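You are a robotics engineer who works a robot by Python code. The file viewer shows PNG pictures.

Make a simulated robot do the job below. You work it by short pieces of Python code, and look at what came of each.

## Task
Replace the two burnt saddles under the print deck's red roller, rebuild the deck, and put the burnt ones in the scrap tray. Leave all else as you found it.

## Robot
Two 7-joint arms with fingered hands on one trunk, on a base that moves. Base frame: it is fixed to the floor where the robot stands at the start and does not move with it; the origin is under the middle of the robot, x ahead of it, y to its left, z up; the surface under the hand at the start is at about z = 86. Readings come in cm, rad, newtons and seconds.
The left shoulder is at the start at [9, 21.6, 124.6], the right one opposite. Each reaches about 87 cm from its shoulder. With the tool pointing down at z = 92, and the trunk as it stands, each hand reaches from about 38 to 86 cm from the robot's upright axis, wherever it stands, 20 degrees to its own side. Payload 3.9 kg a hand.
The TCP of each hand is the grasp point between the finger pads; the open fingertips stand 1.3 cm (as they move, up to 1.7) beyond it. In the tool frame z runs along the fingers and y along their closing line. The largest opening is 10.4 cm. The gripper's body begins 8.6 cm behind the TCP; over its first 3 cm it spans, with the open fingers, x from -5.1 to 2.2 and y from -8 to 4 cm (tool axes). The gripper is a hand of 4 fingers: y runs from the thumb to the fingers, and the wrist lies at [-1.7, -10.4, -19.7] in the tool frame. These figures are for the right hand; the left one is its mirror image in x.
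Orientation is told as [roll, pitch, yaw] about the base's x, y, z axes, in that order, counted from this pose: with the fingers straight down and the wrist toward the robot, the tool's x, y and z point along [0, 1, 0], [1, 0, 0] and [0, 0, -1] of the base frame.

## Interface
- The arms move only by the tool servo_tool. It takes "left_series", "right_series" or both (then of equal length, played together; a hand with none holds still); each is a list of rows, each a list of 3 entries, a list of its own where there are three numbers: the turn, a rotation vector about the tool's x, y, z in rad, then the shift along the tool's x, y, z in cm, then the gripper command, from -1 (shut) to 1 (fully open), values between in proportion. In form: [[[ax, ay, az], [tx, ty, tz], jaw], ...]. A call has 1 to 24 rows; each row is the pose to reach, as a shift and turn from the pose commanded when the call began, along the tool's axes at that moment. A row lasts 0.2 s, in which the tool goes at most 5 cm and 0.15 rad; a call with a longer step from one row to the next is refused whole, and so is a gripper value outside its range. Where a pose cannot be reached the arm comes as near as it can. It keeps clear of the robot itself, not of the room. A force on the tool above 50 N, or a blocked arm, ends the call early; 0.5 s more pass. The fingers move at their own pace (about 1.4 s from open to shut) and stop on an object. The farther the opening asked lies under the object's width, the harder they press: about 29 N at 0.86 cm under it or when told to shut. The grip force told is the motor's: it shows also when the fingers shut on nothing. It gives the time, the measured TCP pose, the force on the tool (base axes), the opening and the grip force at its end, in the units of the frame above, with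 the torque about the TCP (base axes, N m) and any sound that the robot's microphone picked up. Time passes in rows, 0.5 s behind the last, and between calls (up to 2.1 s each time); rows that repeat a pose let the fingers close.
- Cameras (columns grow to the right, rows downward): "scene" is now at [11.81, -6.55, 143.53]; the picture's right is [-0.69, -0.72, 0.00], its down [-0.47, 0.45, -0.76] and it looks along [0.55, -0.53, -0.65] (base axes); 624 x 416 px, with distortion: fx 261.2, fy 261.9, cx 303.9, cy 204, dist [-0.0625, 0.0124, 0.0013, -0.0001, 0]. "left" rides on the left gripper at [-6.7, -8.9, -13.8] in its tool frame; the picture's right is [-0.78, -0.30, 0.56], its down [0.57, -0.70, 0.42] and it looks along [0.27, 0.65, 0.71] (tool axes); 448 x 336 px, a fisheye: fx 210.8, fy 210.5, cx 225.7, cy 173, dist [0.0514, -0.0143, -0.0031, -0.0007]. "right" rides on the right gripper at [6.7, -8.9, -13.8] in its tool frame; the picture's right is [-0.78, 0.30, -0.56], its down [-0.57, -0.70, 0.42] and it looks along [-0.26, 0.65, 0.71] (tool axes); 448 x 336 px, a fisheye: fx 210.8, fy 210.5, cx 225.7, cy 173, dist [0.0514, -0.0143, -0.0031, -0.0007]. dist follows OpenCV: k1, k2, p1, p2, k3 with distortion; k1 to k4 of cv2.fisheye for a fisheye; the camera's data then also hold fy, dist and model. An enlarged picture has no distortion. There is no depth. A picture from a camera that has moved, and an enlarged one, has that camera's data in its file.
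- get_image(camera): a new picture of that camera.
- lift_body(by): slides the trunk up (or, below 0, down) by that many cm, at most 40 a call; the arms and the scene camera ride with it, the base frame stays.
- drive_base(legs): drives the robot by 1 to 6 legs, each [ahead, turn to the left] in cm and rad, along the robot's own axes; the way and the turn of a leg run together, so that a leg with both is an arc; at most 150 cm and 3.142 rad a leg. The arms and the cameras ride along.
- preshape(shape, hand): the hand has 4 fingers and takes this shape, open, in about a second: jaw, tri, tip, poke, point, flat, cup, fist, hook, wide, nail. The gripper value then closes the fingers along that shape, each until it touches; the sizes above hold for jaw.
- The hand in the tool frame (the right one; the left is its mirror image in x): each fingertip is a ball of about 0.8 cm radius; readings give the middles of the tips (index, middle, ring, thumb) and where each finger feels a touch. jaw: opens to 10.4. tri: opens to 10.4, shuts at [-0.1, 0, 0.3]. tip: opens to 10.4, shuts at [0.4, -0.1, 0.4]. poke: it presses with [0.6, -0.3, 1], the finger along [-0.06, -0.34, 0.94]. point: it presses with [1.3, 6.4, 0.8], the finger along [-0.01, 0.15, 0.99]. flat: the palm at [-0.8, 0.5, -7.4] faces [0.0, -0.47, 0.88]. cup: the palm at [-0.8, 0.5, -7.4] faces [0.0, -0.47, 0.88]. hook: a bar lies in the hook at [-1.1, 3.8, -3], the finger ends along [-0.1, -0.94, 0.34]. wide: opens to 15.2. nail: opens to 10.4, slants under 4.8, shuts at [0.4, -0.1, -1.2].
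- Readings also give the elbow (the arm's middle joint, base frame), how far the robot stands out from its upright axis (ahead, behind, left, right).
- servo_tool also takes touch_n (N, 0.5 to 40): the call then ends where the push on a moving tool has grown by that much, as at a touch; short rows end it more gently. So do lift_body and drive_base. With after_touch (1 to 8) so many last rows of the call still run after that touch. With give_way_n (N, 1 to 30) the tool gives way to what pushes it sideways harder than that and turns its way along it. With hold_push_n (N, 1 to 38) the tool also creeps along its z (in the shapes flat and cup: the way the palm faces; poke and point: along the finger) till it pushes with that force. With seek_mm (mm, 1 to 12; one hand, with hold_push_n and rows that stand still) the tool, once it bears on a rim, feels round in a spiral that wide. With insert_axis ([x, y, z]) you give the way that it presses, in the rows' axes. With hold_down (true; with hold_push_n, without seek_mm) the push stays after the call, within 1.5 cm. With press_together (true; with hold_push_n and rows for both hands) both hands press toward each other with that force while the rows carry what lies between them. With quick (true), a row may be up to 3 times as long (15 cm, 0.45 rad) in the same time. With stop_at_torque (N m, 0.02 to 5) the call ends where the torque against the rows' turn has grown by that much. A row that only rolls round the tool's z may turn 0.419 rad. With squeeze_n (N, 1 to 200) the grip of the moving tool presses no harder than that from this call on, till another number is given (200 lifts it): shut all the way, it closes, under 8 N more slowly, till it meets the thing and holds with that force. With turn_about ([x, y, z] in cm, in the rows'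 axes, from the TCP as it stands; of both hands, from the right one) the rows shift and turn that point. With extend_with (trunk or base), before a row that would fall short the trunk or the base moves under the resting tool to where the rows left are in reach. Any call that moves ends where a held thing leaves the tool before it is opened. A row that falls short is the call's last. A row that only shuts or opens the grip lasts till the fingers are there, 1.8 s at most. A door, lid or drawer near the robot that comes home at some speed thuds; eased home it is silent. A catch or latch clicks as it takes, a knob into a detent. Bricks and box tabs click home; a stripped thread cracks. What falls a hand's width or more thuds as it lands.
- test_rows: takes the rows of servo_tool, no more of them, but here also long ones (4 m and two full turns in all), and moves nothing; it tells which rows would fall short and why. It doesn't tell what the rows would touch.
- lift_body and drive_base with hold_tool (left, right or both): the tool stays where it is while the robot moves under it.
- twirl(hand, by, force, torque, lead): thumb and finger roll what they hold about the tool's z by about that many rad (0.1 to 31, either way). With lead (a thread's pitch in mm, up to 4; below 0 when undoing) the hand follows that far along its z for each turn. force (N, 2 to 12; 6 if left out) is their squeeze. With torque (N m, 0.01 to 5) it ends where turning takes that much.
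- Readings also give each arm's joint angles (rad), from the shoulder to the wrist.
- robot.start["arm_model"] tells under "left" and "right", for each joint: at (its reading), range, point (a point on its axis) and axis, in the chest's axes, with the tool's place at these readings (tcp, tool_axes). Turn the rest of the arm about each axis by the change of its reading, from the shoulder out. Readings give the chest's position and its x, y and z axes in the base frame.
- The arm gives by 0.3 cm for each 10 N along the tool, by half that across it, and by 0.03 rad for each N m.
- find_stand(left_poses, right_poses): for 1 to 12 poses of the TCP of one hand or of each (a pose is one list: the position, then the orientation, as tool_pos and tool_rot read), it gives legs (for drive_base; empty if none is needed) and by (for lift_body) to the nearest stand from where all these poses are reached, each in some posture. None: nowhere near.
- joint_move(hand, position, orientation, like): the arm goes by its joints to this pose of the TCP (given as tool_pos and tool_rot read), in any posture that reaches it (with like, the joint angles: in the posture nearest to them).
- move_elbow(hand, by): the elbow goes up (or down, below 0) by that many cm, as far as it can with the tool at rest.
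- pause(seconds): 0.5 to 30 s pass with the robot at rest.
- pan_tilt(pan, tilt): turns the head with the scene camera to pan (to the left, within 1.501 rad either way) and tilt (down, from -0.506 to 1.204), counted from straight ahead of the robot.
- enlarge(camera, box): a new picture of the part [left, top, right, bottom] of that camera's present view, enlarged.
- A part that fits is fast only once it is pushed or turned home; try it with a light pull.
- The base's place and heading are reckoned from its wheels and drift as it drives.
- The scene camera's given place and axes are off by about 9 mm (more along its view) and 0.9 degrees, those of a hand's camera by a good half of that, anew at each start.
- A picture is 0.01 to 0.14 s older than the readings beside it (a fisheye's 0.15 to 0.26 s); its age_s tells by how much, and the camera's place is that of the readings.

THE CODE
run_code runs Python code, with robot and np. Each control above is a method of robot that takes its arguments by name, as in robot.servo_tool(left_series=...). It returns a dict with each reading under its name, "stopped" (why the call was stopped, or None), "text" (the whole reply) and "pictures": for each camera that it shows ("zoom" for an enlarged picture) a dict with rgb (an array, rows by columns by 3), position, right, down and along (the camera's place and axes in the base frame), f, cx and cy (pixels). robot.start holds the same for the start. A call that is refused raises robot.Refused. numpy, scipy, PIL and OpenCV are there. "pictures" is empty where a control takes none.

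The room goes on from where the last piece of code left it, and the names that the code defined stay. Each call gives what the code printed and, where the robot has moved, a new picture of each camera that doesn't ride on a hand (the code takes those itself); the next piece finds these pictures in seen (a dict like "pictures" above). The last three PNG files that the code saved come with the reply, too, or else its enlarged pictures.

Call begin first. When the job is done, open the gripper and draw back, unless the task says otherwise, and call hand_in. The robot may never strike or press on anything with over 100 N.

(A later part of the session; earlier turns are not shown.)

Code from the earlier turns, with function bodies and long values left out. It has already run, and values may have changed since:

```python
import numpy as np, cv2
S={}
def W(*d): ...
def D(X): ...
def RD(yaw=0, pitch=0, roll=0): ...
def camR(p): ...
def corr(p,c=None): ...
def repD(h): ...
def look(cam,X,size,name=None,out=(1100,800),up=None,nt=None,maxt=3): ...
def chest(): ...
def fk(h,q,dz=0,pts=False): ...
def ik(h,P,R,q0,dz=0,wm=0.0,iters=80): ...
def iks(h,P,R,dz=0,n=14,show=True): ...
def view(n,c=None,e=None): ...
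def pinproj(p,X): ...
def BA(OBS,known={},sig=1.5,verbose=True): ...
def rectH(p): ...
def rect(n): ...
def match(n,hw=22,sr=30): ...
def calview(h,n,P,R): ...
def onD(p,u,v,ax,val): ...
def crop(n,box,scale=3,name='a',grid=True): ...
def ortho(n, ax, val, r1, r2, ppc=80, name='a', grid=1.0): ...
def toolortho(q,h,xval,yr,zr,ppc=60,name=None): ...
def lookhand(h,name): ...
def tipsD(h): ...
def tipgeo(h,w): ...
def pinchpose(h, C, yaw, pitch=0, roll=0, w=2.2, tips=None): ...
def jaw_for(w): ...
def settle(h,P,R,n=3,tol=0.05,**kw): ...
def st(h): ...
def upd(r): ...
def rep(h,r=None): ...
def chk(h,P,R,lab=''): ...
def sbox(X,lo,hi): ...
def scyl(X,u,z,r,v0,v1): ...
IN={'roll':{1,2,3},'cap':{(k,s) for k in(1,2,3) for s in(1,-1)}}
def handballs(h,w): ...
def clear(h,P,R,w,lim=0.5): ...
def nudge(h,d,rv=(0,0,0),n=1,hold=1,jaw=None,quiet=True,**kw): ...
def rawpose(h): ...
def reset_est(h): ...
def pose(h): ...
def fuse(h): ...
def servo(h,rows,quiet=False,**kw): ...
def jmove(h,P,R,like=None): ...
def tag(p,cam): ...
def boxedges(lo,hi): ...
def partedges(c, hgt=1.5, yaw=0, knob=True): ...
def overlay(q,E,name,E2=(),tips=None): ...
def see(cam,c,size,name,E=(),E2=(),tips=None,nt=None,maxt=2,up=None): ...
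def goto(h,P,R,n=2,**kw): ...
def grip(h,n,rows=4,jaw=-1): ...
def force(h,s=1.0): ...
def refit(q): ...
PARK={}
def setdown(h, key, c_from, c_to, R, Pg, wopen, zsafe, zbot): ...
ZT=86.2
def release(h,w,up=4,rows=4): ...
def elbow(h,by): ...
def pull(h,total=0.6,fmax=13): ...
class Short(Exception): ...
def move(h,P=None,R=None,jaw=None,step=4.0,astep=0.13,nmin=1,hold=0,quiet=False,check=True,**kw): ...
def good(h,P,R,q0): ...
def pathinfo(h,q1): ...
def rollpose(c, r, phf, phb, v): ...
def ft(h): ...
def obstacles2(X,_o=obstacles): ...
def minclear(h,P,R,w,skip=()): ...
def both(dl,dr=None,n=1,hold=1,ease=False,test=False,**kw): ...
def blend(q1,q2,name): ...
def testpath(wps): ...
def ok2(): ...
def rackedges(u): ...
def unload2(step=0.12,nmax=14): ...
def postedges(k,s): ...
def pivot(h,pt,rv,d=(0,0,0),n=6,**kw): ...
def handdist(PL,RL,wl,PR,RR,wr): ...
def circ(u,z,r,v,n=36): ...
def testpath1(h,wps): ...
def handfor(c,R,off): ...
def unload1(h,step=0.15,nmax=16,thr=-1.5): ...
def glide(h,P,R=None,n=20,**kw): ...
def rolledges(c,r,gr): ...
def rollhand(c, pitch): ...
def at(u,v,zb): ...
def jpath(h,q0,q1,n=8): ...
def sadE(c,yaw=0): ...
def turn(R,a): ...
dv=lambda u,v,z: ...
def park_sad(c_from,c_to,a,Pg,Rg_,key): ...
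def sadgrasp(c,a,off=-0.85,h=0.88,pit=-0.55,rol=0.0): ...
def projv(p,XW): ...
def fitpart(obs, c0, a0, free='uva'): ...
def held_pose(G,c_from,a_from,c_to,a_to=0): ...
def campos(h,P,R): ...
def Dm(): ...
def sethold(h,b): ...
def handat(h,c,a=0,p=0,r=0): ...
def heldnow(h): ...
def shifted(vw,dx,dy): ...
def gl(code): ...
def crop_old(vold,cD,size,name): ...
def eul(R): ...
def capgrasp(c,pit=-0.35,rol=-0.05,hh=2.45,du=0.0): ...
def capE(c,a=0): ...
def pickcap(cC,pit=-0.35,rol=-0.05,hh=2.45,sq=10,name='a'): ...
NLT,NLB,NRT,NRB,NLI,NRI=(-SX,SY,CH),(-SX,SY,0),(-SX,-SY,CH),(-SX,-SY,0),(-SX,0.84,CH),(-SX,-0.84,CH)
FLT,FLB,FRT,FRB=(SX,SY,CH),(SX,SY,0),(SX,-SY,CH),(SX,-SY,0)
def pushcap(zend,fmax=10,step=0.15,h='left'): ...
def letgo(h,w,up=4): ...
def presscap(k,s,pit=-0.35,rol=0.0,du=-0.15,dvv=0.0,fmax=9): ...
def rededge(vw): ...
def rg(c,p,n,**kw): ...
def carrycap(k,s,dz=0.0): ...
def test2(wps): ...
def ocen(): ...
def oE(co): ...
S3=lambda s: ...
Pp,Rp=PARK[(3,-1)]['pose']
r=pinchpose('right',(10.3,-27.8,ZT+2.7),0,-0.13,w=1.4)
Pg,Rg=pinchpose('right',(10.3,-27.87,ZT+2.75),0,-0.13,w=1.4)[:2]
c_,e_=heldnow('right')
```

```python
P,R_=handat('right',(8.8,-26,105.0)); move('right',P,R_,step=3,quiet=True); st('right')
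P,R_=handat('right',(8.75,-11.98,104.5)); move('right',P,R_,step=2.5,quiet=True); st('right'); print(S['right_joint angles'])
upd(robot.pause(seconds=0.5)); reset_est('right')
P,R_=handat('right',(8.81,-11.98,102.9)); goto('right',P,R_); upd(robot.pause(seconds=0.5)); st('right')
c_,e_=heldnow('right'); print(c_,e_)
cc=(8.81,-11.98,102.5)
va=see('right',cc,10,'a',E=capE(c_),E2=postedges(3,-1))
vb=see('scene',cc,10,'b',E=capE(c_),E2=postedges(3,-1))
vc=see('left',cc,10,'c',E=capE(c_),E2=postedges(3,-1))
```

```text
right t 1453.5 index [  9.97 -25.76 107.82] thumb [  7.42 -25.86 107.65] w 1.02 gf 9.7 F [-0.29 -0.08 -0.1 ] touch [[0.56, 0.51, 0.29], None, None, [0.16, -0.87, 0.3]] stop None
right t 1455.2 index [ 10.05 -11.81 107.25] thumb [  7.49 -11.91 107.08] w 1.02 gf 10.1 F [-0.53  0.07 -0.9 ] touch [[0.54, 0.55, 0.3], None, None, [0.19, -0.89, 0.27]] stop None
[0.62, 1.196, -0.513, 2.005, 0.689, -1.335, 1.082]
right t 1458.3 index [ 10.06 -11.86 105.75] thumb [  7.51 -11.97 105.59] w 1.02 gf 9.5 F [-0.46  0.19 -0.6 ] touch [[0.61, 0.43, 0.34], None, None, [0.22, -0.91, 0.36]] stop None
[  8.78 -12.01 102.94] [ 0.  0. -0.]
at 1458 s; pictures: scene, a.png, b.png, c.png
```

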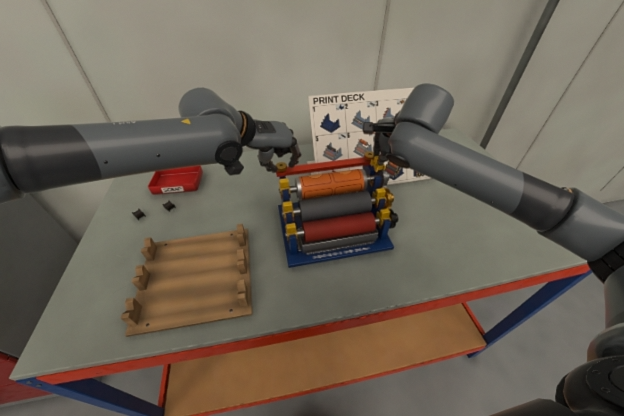

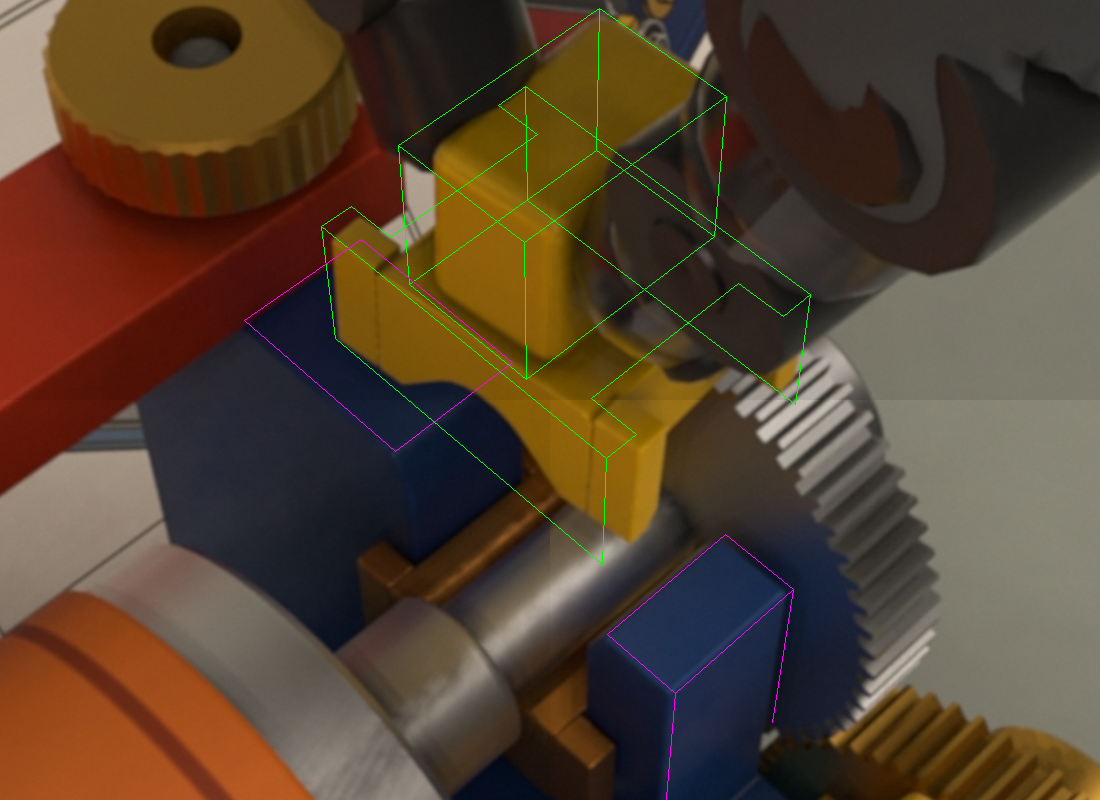

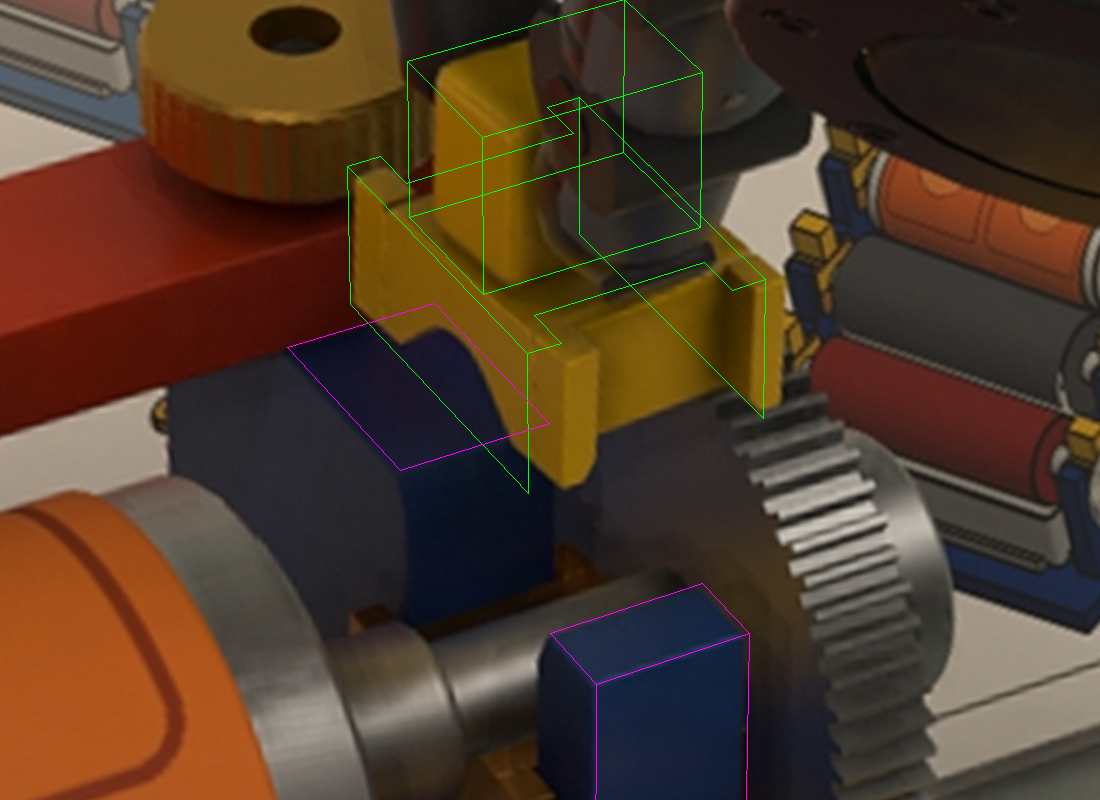

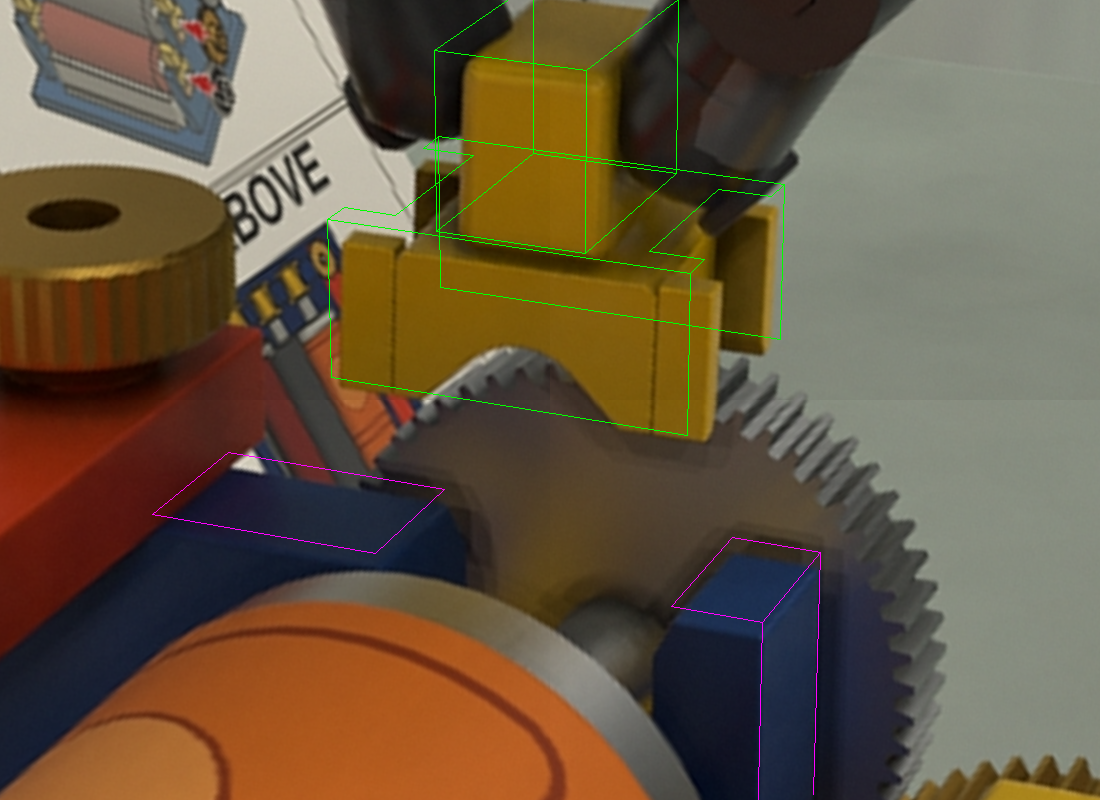

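```python
vc2=shifted(vc,0,15)
pc=W(6.5,-11.98+.79,101.08); print(projv(vc,pc),projv(vc2,pc))
obs=[(va,FLT,(331,238)),(va,FLB,(338,342)),(va,NLT,(642,449)),(va,NLB,(635,543)),(va,NLI,(667,428)),
     (vb,FLT,(355,177)),(vb,FLB,(357,308)),(vb,NLT,(565,358)),(vb,NLB,(563,490)),(vb,NLI,(598,348)),(vb,NRT,(783,275)),(vb,NRB,(781,411)),
     (vc2,FLT,(342,247)),(vc2,FLB,(340,386)),(vc2,NLT,(714,293)),(vc2,NLB,(709,441)),(vc2,NRT,(779,203)),(vc2,NRB,(774,350))]
b=fitpart(obs,c_,0,'uvzapr')
b2=fitpart(obs[:12],c_,0,'uvzapr')
b3=fitpart(obs[5:],c_,0,'uvzapr')
```

```text
[762.01 622.71] [762.01 637.71]
{'u': 8.834, 'v': -12.153, 'z': 102.897, 'a': 0.095, 'p': -0.026, 'r': -0.004} rms 3.0
{'u': 8.868, 'v': -12.168, 'z': 102.87, 'a': 0.098, 'p': -0.027, 'r': -0.005} rms 2.3
{'u': 8.822, 'v': -12.154, 'z': 102.896, 'a': 0.092, 'p': -0.023, 'r': -0.001} rms 2.8
at 1458 s; pictures: none, as the robot has not moved
```

```python
sethold('right',b)
P,R_=handat('right',(8.81,-11.98,102.9)); goto('right',P,R_); upd(robot.pause(seconds=0.5))
P,R_=handat('right',(8.81,-11.96,101.45)); glide('right',P,R_,n=6,touch_n=2.5); upd(robot.pause(seconds=0.5)); st('right')
c_,e_=heldnow('right'); print(c_,e_)
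cc=(8.81,-11.98,102.0)
va=see('right',cc,9,'a',E=capE(c_),E2=postedges(3,-1))
vb=see('scene',cc,9,'b',E=capE(c_),E2=postedges(3,-1))
vc=see('left',cc,9,'c',E=capE(c_),E2=postedges(3,-1))
```

```text
[  8.86 -12.18 104.49] [ 0.03 -0.51  0.6 ] [-0.    0.01 -0.04] 0.92 9.5 
right t 1461.7 index [ 10.13 -11.81 104.25] thumb [  7.58 -11.67 104.15] w 0.92 gf 10.0 F [ 0.26  0.59 -0.6 ] touch [[0.59, 0.49, 0.37], None, None, [0.26, -0.77, 0.33]] stop None
[  8.81 -11.97 101.43] [0. 0. 0.]
at 1462 s; pictures: scene, a.png, b.png, c.png
```

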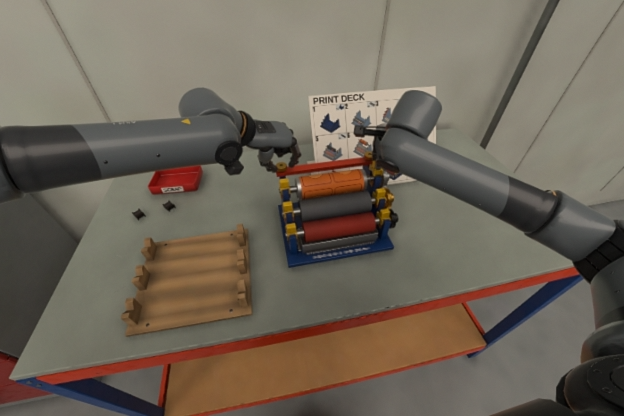

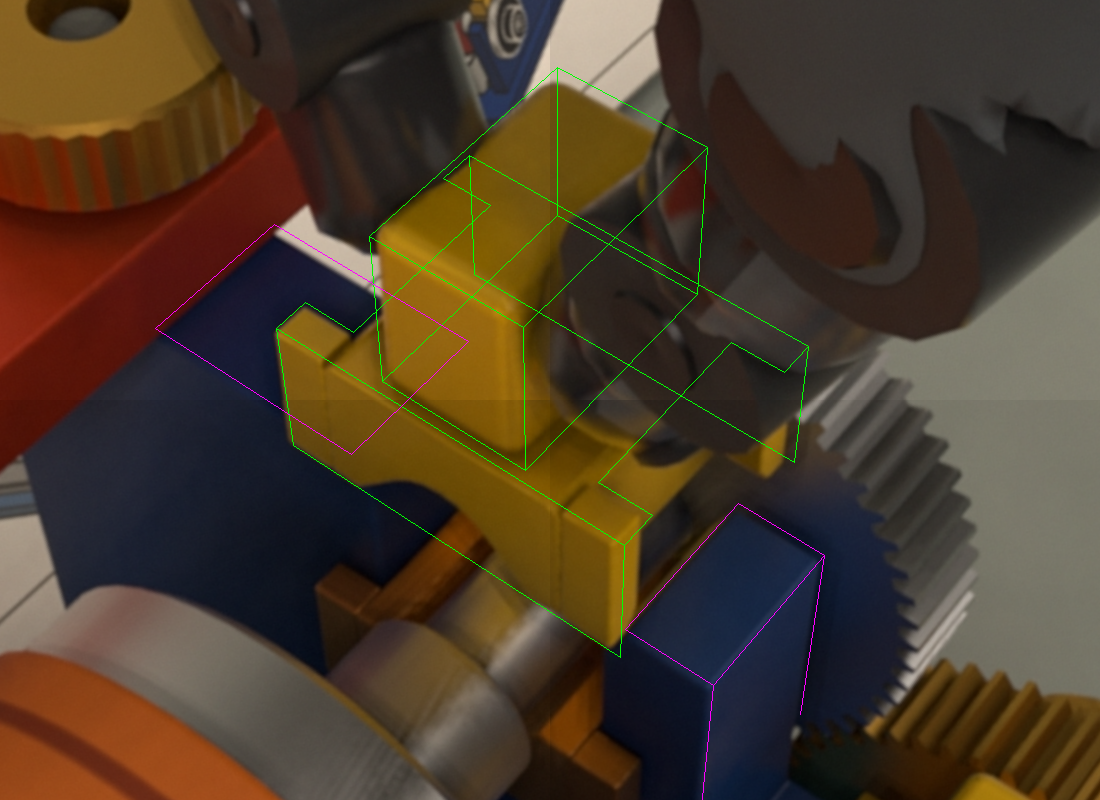

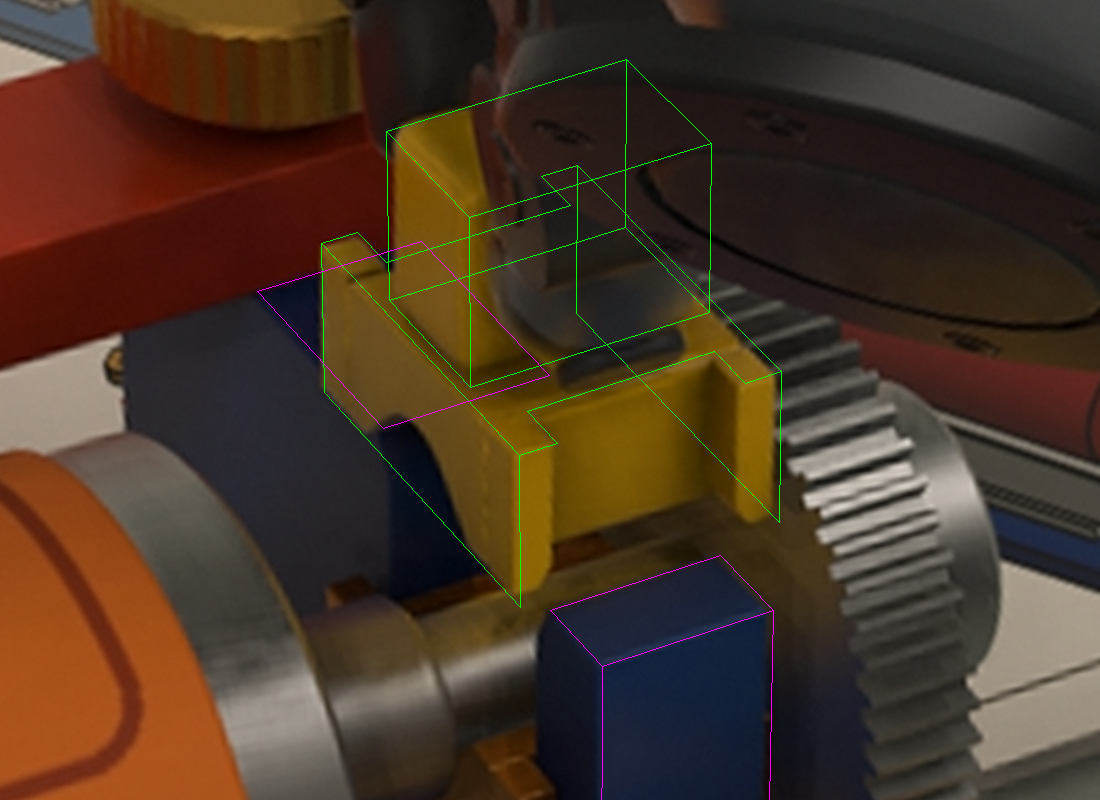

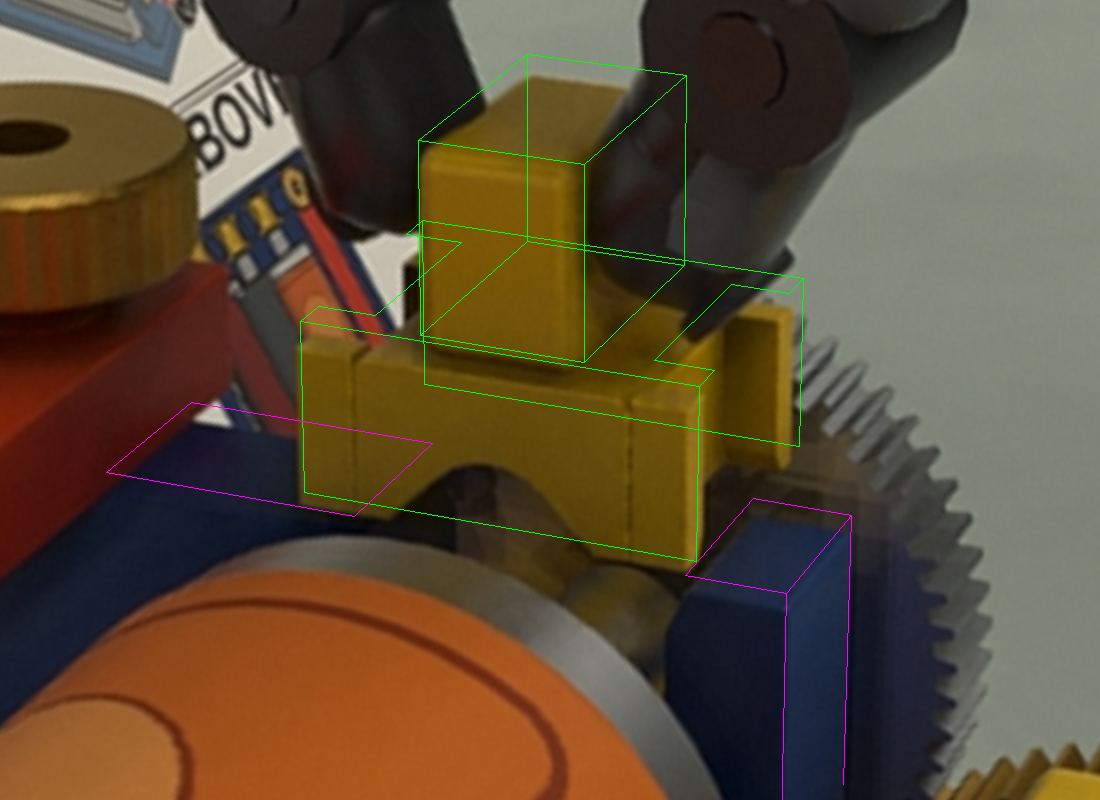

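```python
P,R_=handat('right',(8.79,-11.98,100.2)); glide('right',P,R_,n=10,touch_n=3); upd(robot.pause(seconds=0.5)); st('right')
c_,e_=heldnow('right'); print(c_,e_, ft('right'))
cc=(8.81,-11.98,101.0)
va=see('right',cc,9,'a',E=capE(c_),E2=postedges(3,-1))
vb=see('scene',cc,9,'b',E=capE(c_),E2=postedges(3,-1))
```

```text
[  8.84 -12.17 103.25] [-1.19  0.2   0.4 ] [-0.02  0.   -0.01] 0.92 10.3 
right t 1464.6 index [ 10.11 -11.8  103.01] thumb [  7.56 -11.66 102.92] w 0.92 gf 10.0 F [-0.24  0.14 -0.6 ] touch [[0.53, 0.63, 0.44], None, None, [0.13, -0.82, 0.3]] stop None
[  8.79 -11.96 100.19] [0. 0. 0.] (array([-0.24,  0.14, -0.6 ]), array([ 0.02, -0.  ,  0.03]))
at 1465 s; pictures: scene, a.png, b.png
```

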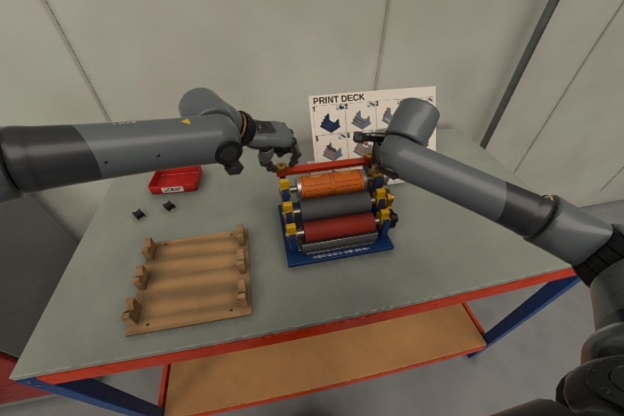

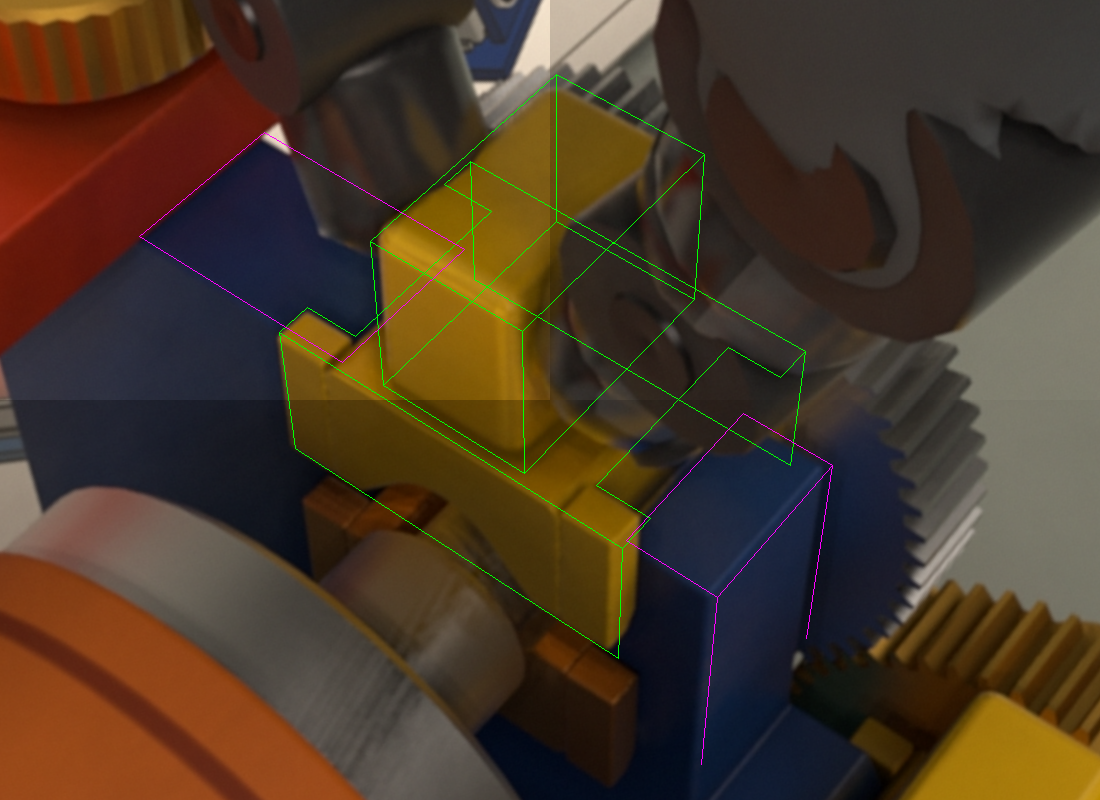

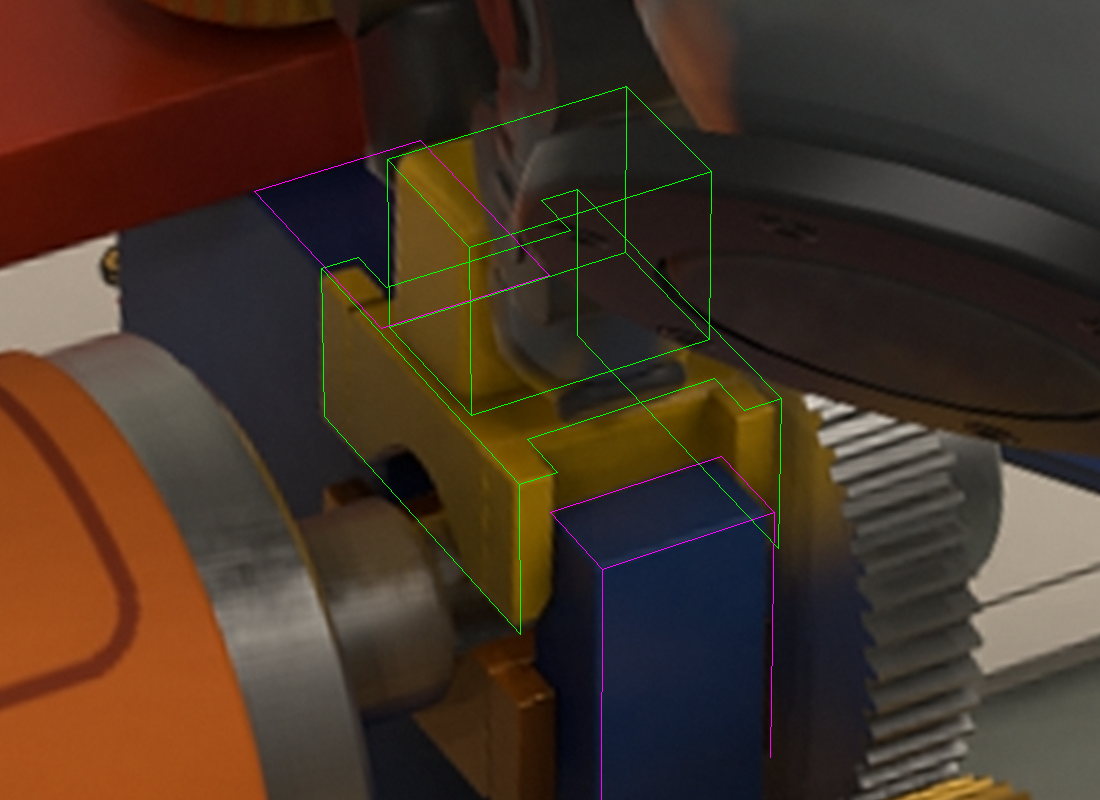

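```python
pushcap(99.35,fmax=9,step=0.15,h='right')
upd(robot.pause(seconds=0.5)); st('right')
va=see('right',cc,9,'a',E=capE((8.81,-11.98,99.6)),E2=postedges(3,-1))
vb=see('scene',cc,9,'b',E=capE((8.81,-11.98,99.6)),E2=postedges(3,-1))
```

```text
100.08 [  8.84 -12.29 103.29] [-1.44  0.76 -0.9 ] 0.92 9.6
99.93 [  8.74 -12.17 102.98] [-1.04  0.04  0.5 ] 0.92 9.9
99.8 [  8.82 -12.23 102.98] [-1.07  0.54 -0.1 ] 0.92 10.3
99.66 [  8.82 -12.16 102.74] [-0.33  0.84 -0.1 ] 0.92 9.5
99.52 [  8.71 -12.06 102.68] [-1.75 -0.05  2.6 ] 0.92 9.8
   !! heard: snap
99.41 [  8.82 -12.12 102.64] [-2.94  0.16  3.8 ] 0.93 10.3
99.31 [  8.81 -12.12 102.61] [-2.6   0.04  6.1 ] 0.93 10.1
right t 1470.0 index [ 10.08 -11.78 102.12] thumb [  7.52 -11.65 102.03] w 0.93 gf 10.1 F [-2.24  0.65  6.2 ] touch [[0.6, 0.5, 0.47], None, None, [0.23, -0.79, 0.26]] stop None
at 1470 s; pictures: scene, a.png, b.png
```

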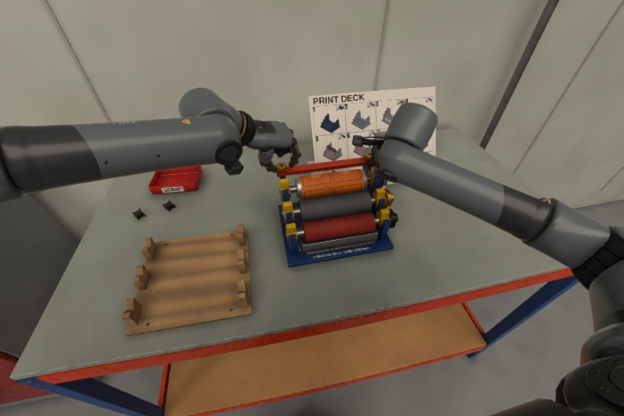

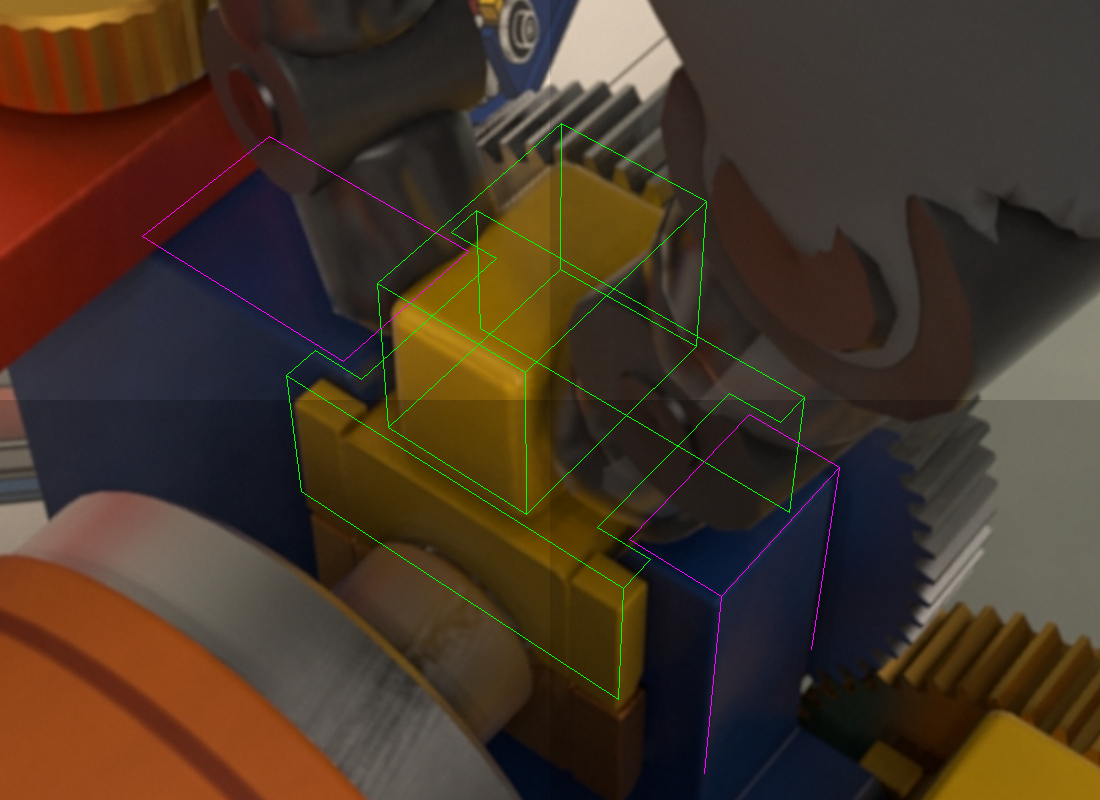

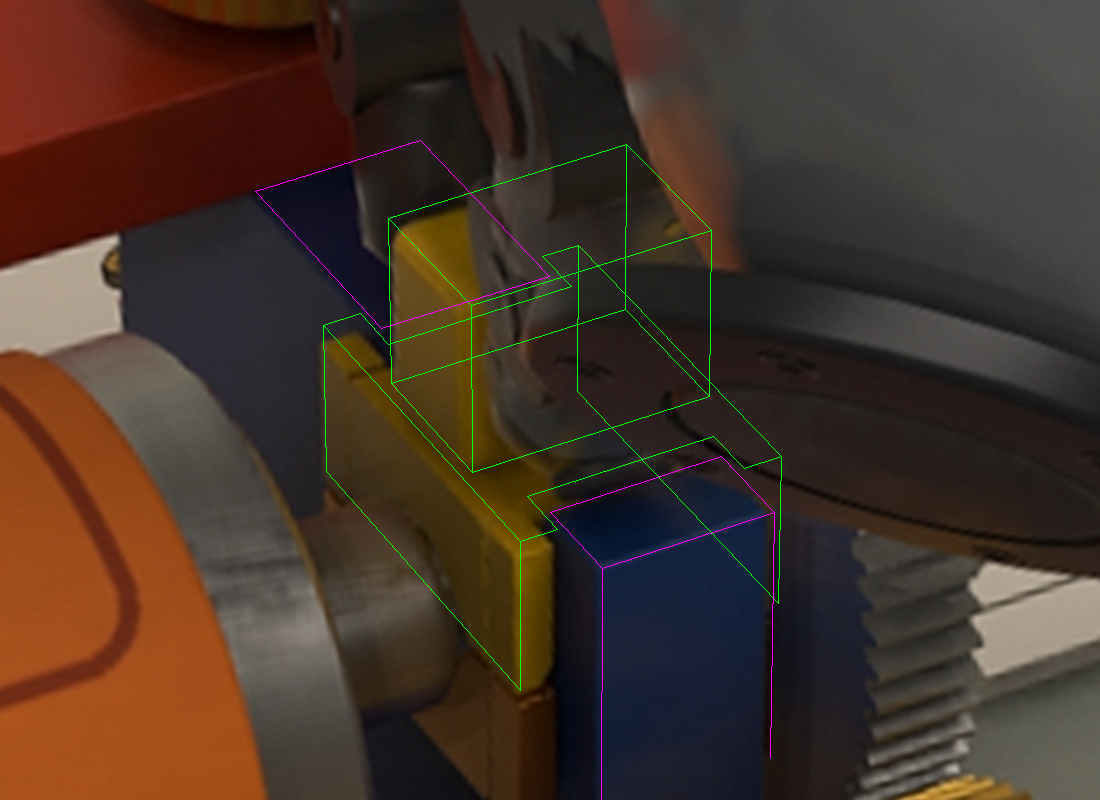

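```python
nudge('right',(0,0,0.4),n=1,hold=0); letgo('right',2.1,5); IN['cap'].add((3,-1))
move('right',W(3,-22,110),RD(0.1,-0.1,0),quiet=True); upd(robot.pause(seconds=0.5)); st('right')
va=see('scene',(4,0,97),36,'a')
vb=see('right',(4,-13,96),20,'b')
vc=see('left',(4,-5,97),30,'c')
```

```text
right t 1472.6 index [ 10.7  -11.89 102.62] thumb [  7.04 -11.48 102.17] w 2.16 gf 0.1 F [-3.13  0.11 -1.5 ] touch [[1.31, 3.28, -0.67], None, None, None] stop None
right t 1476.6 index [  4.59 -20.88 109.9 ] thumb [  1.09 -22.07 109.58] w 2.16 gf 0.1 F [ 0.05  0.22 -0.4 ] touch None stop None
at 1477 s; pictures: scene, a.png, b.png, c.png
```

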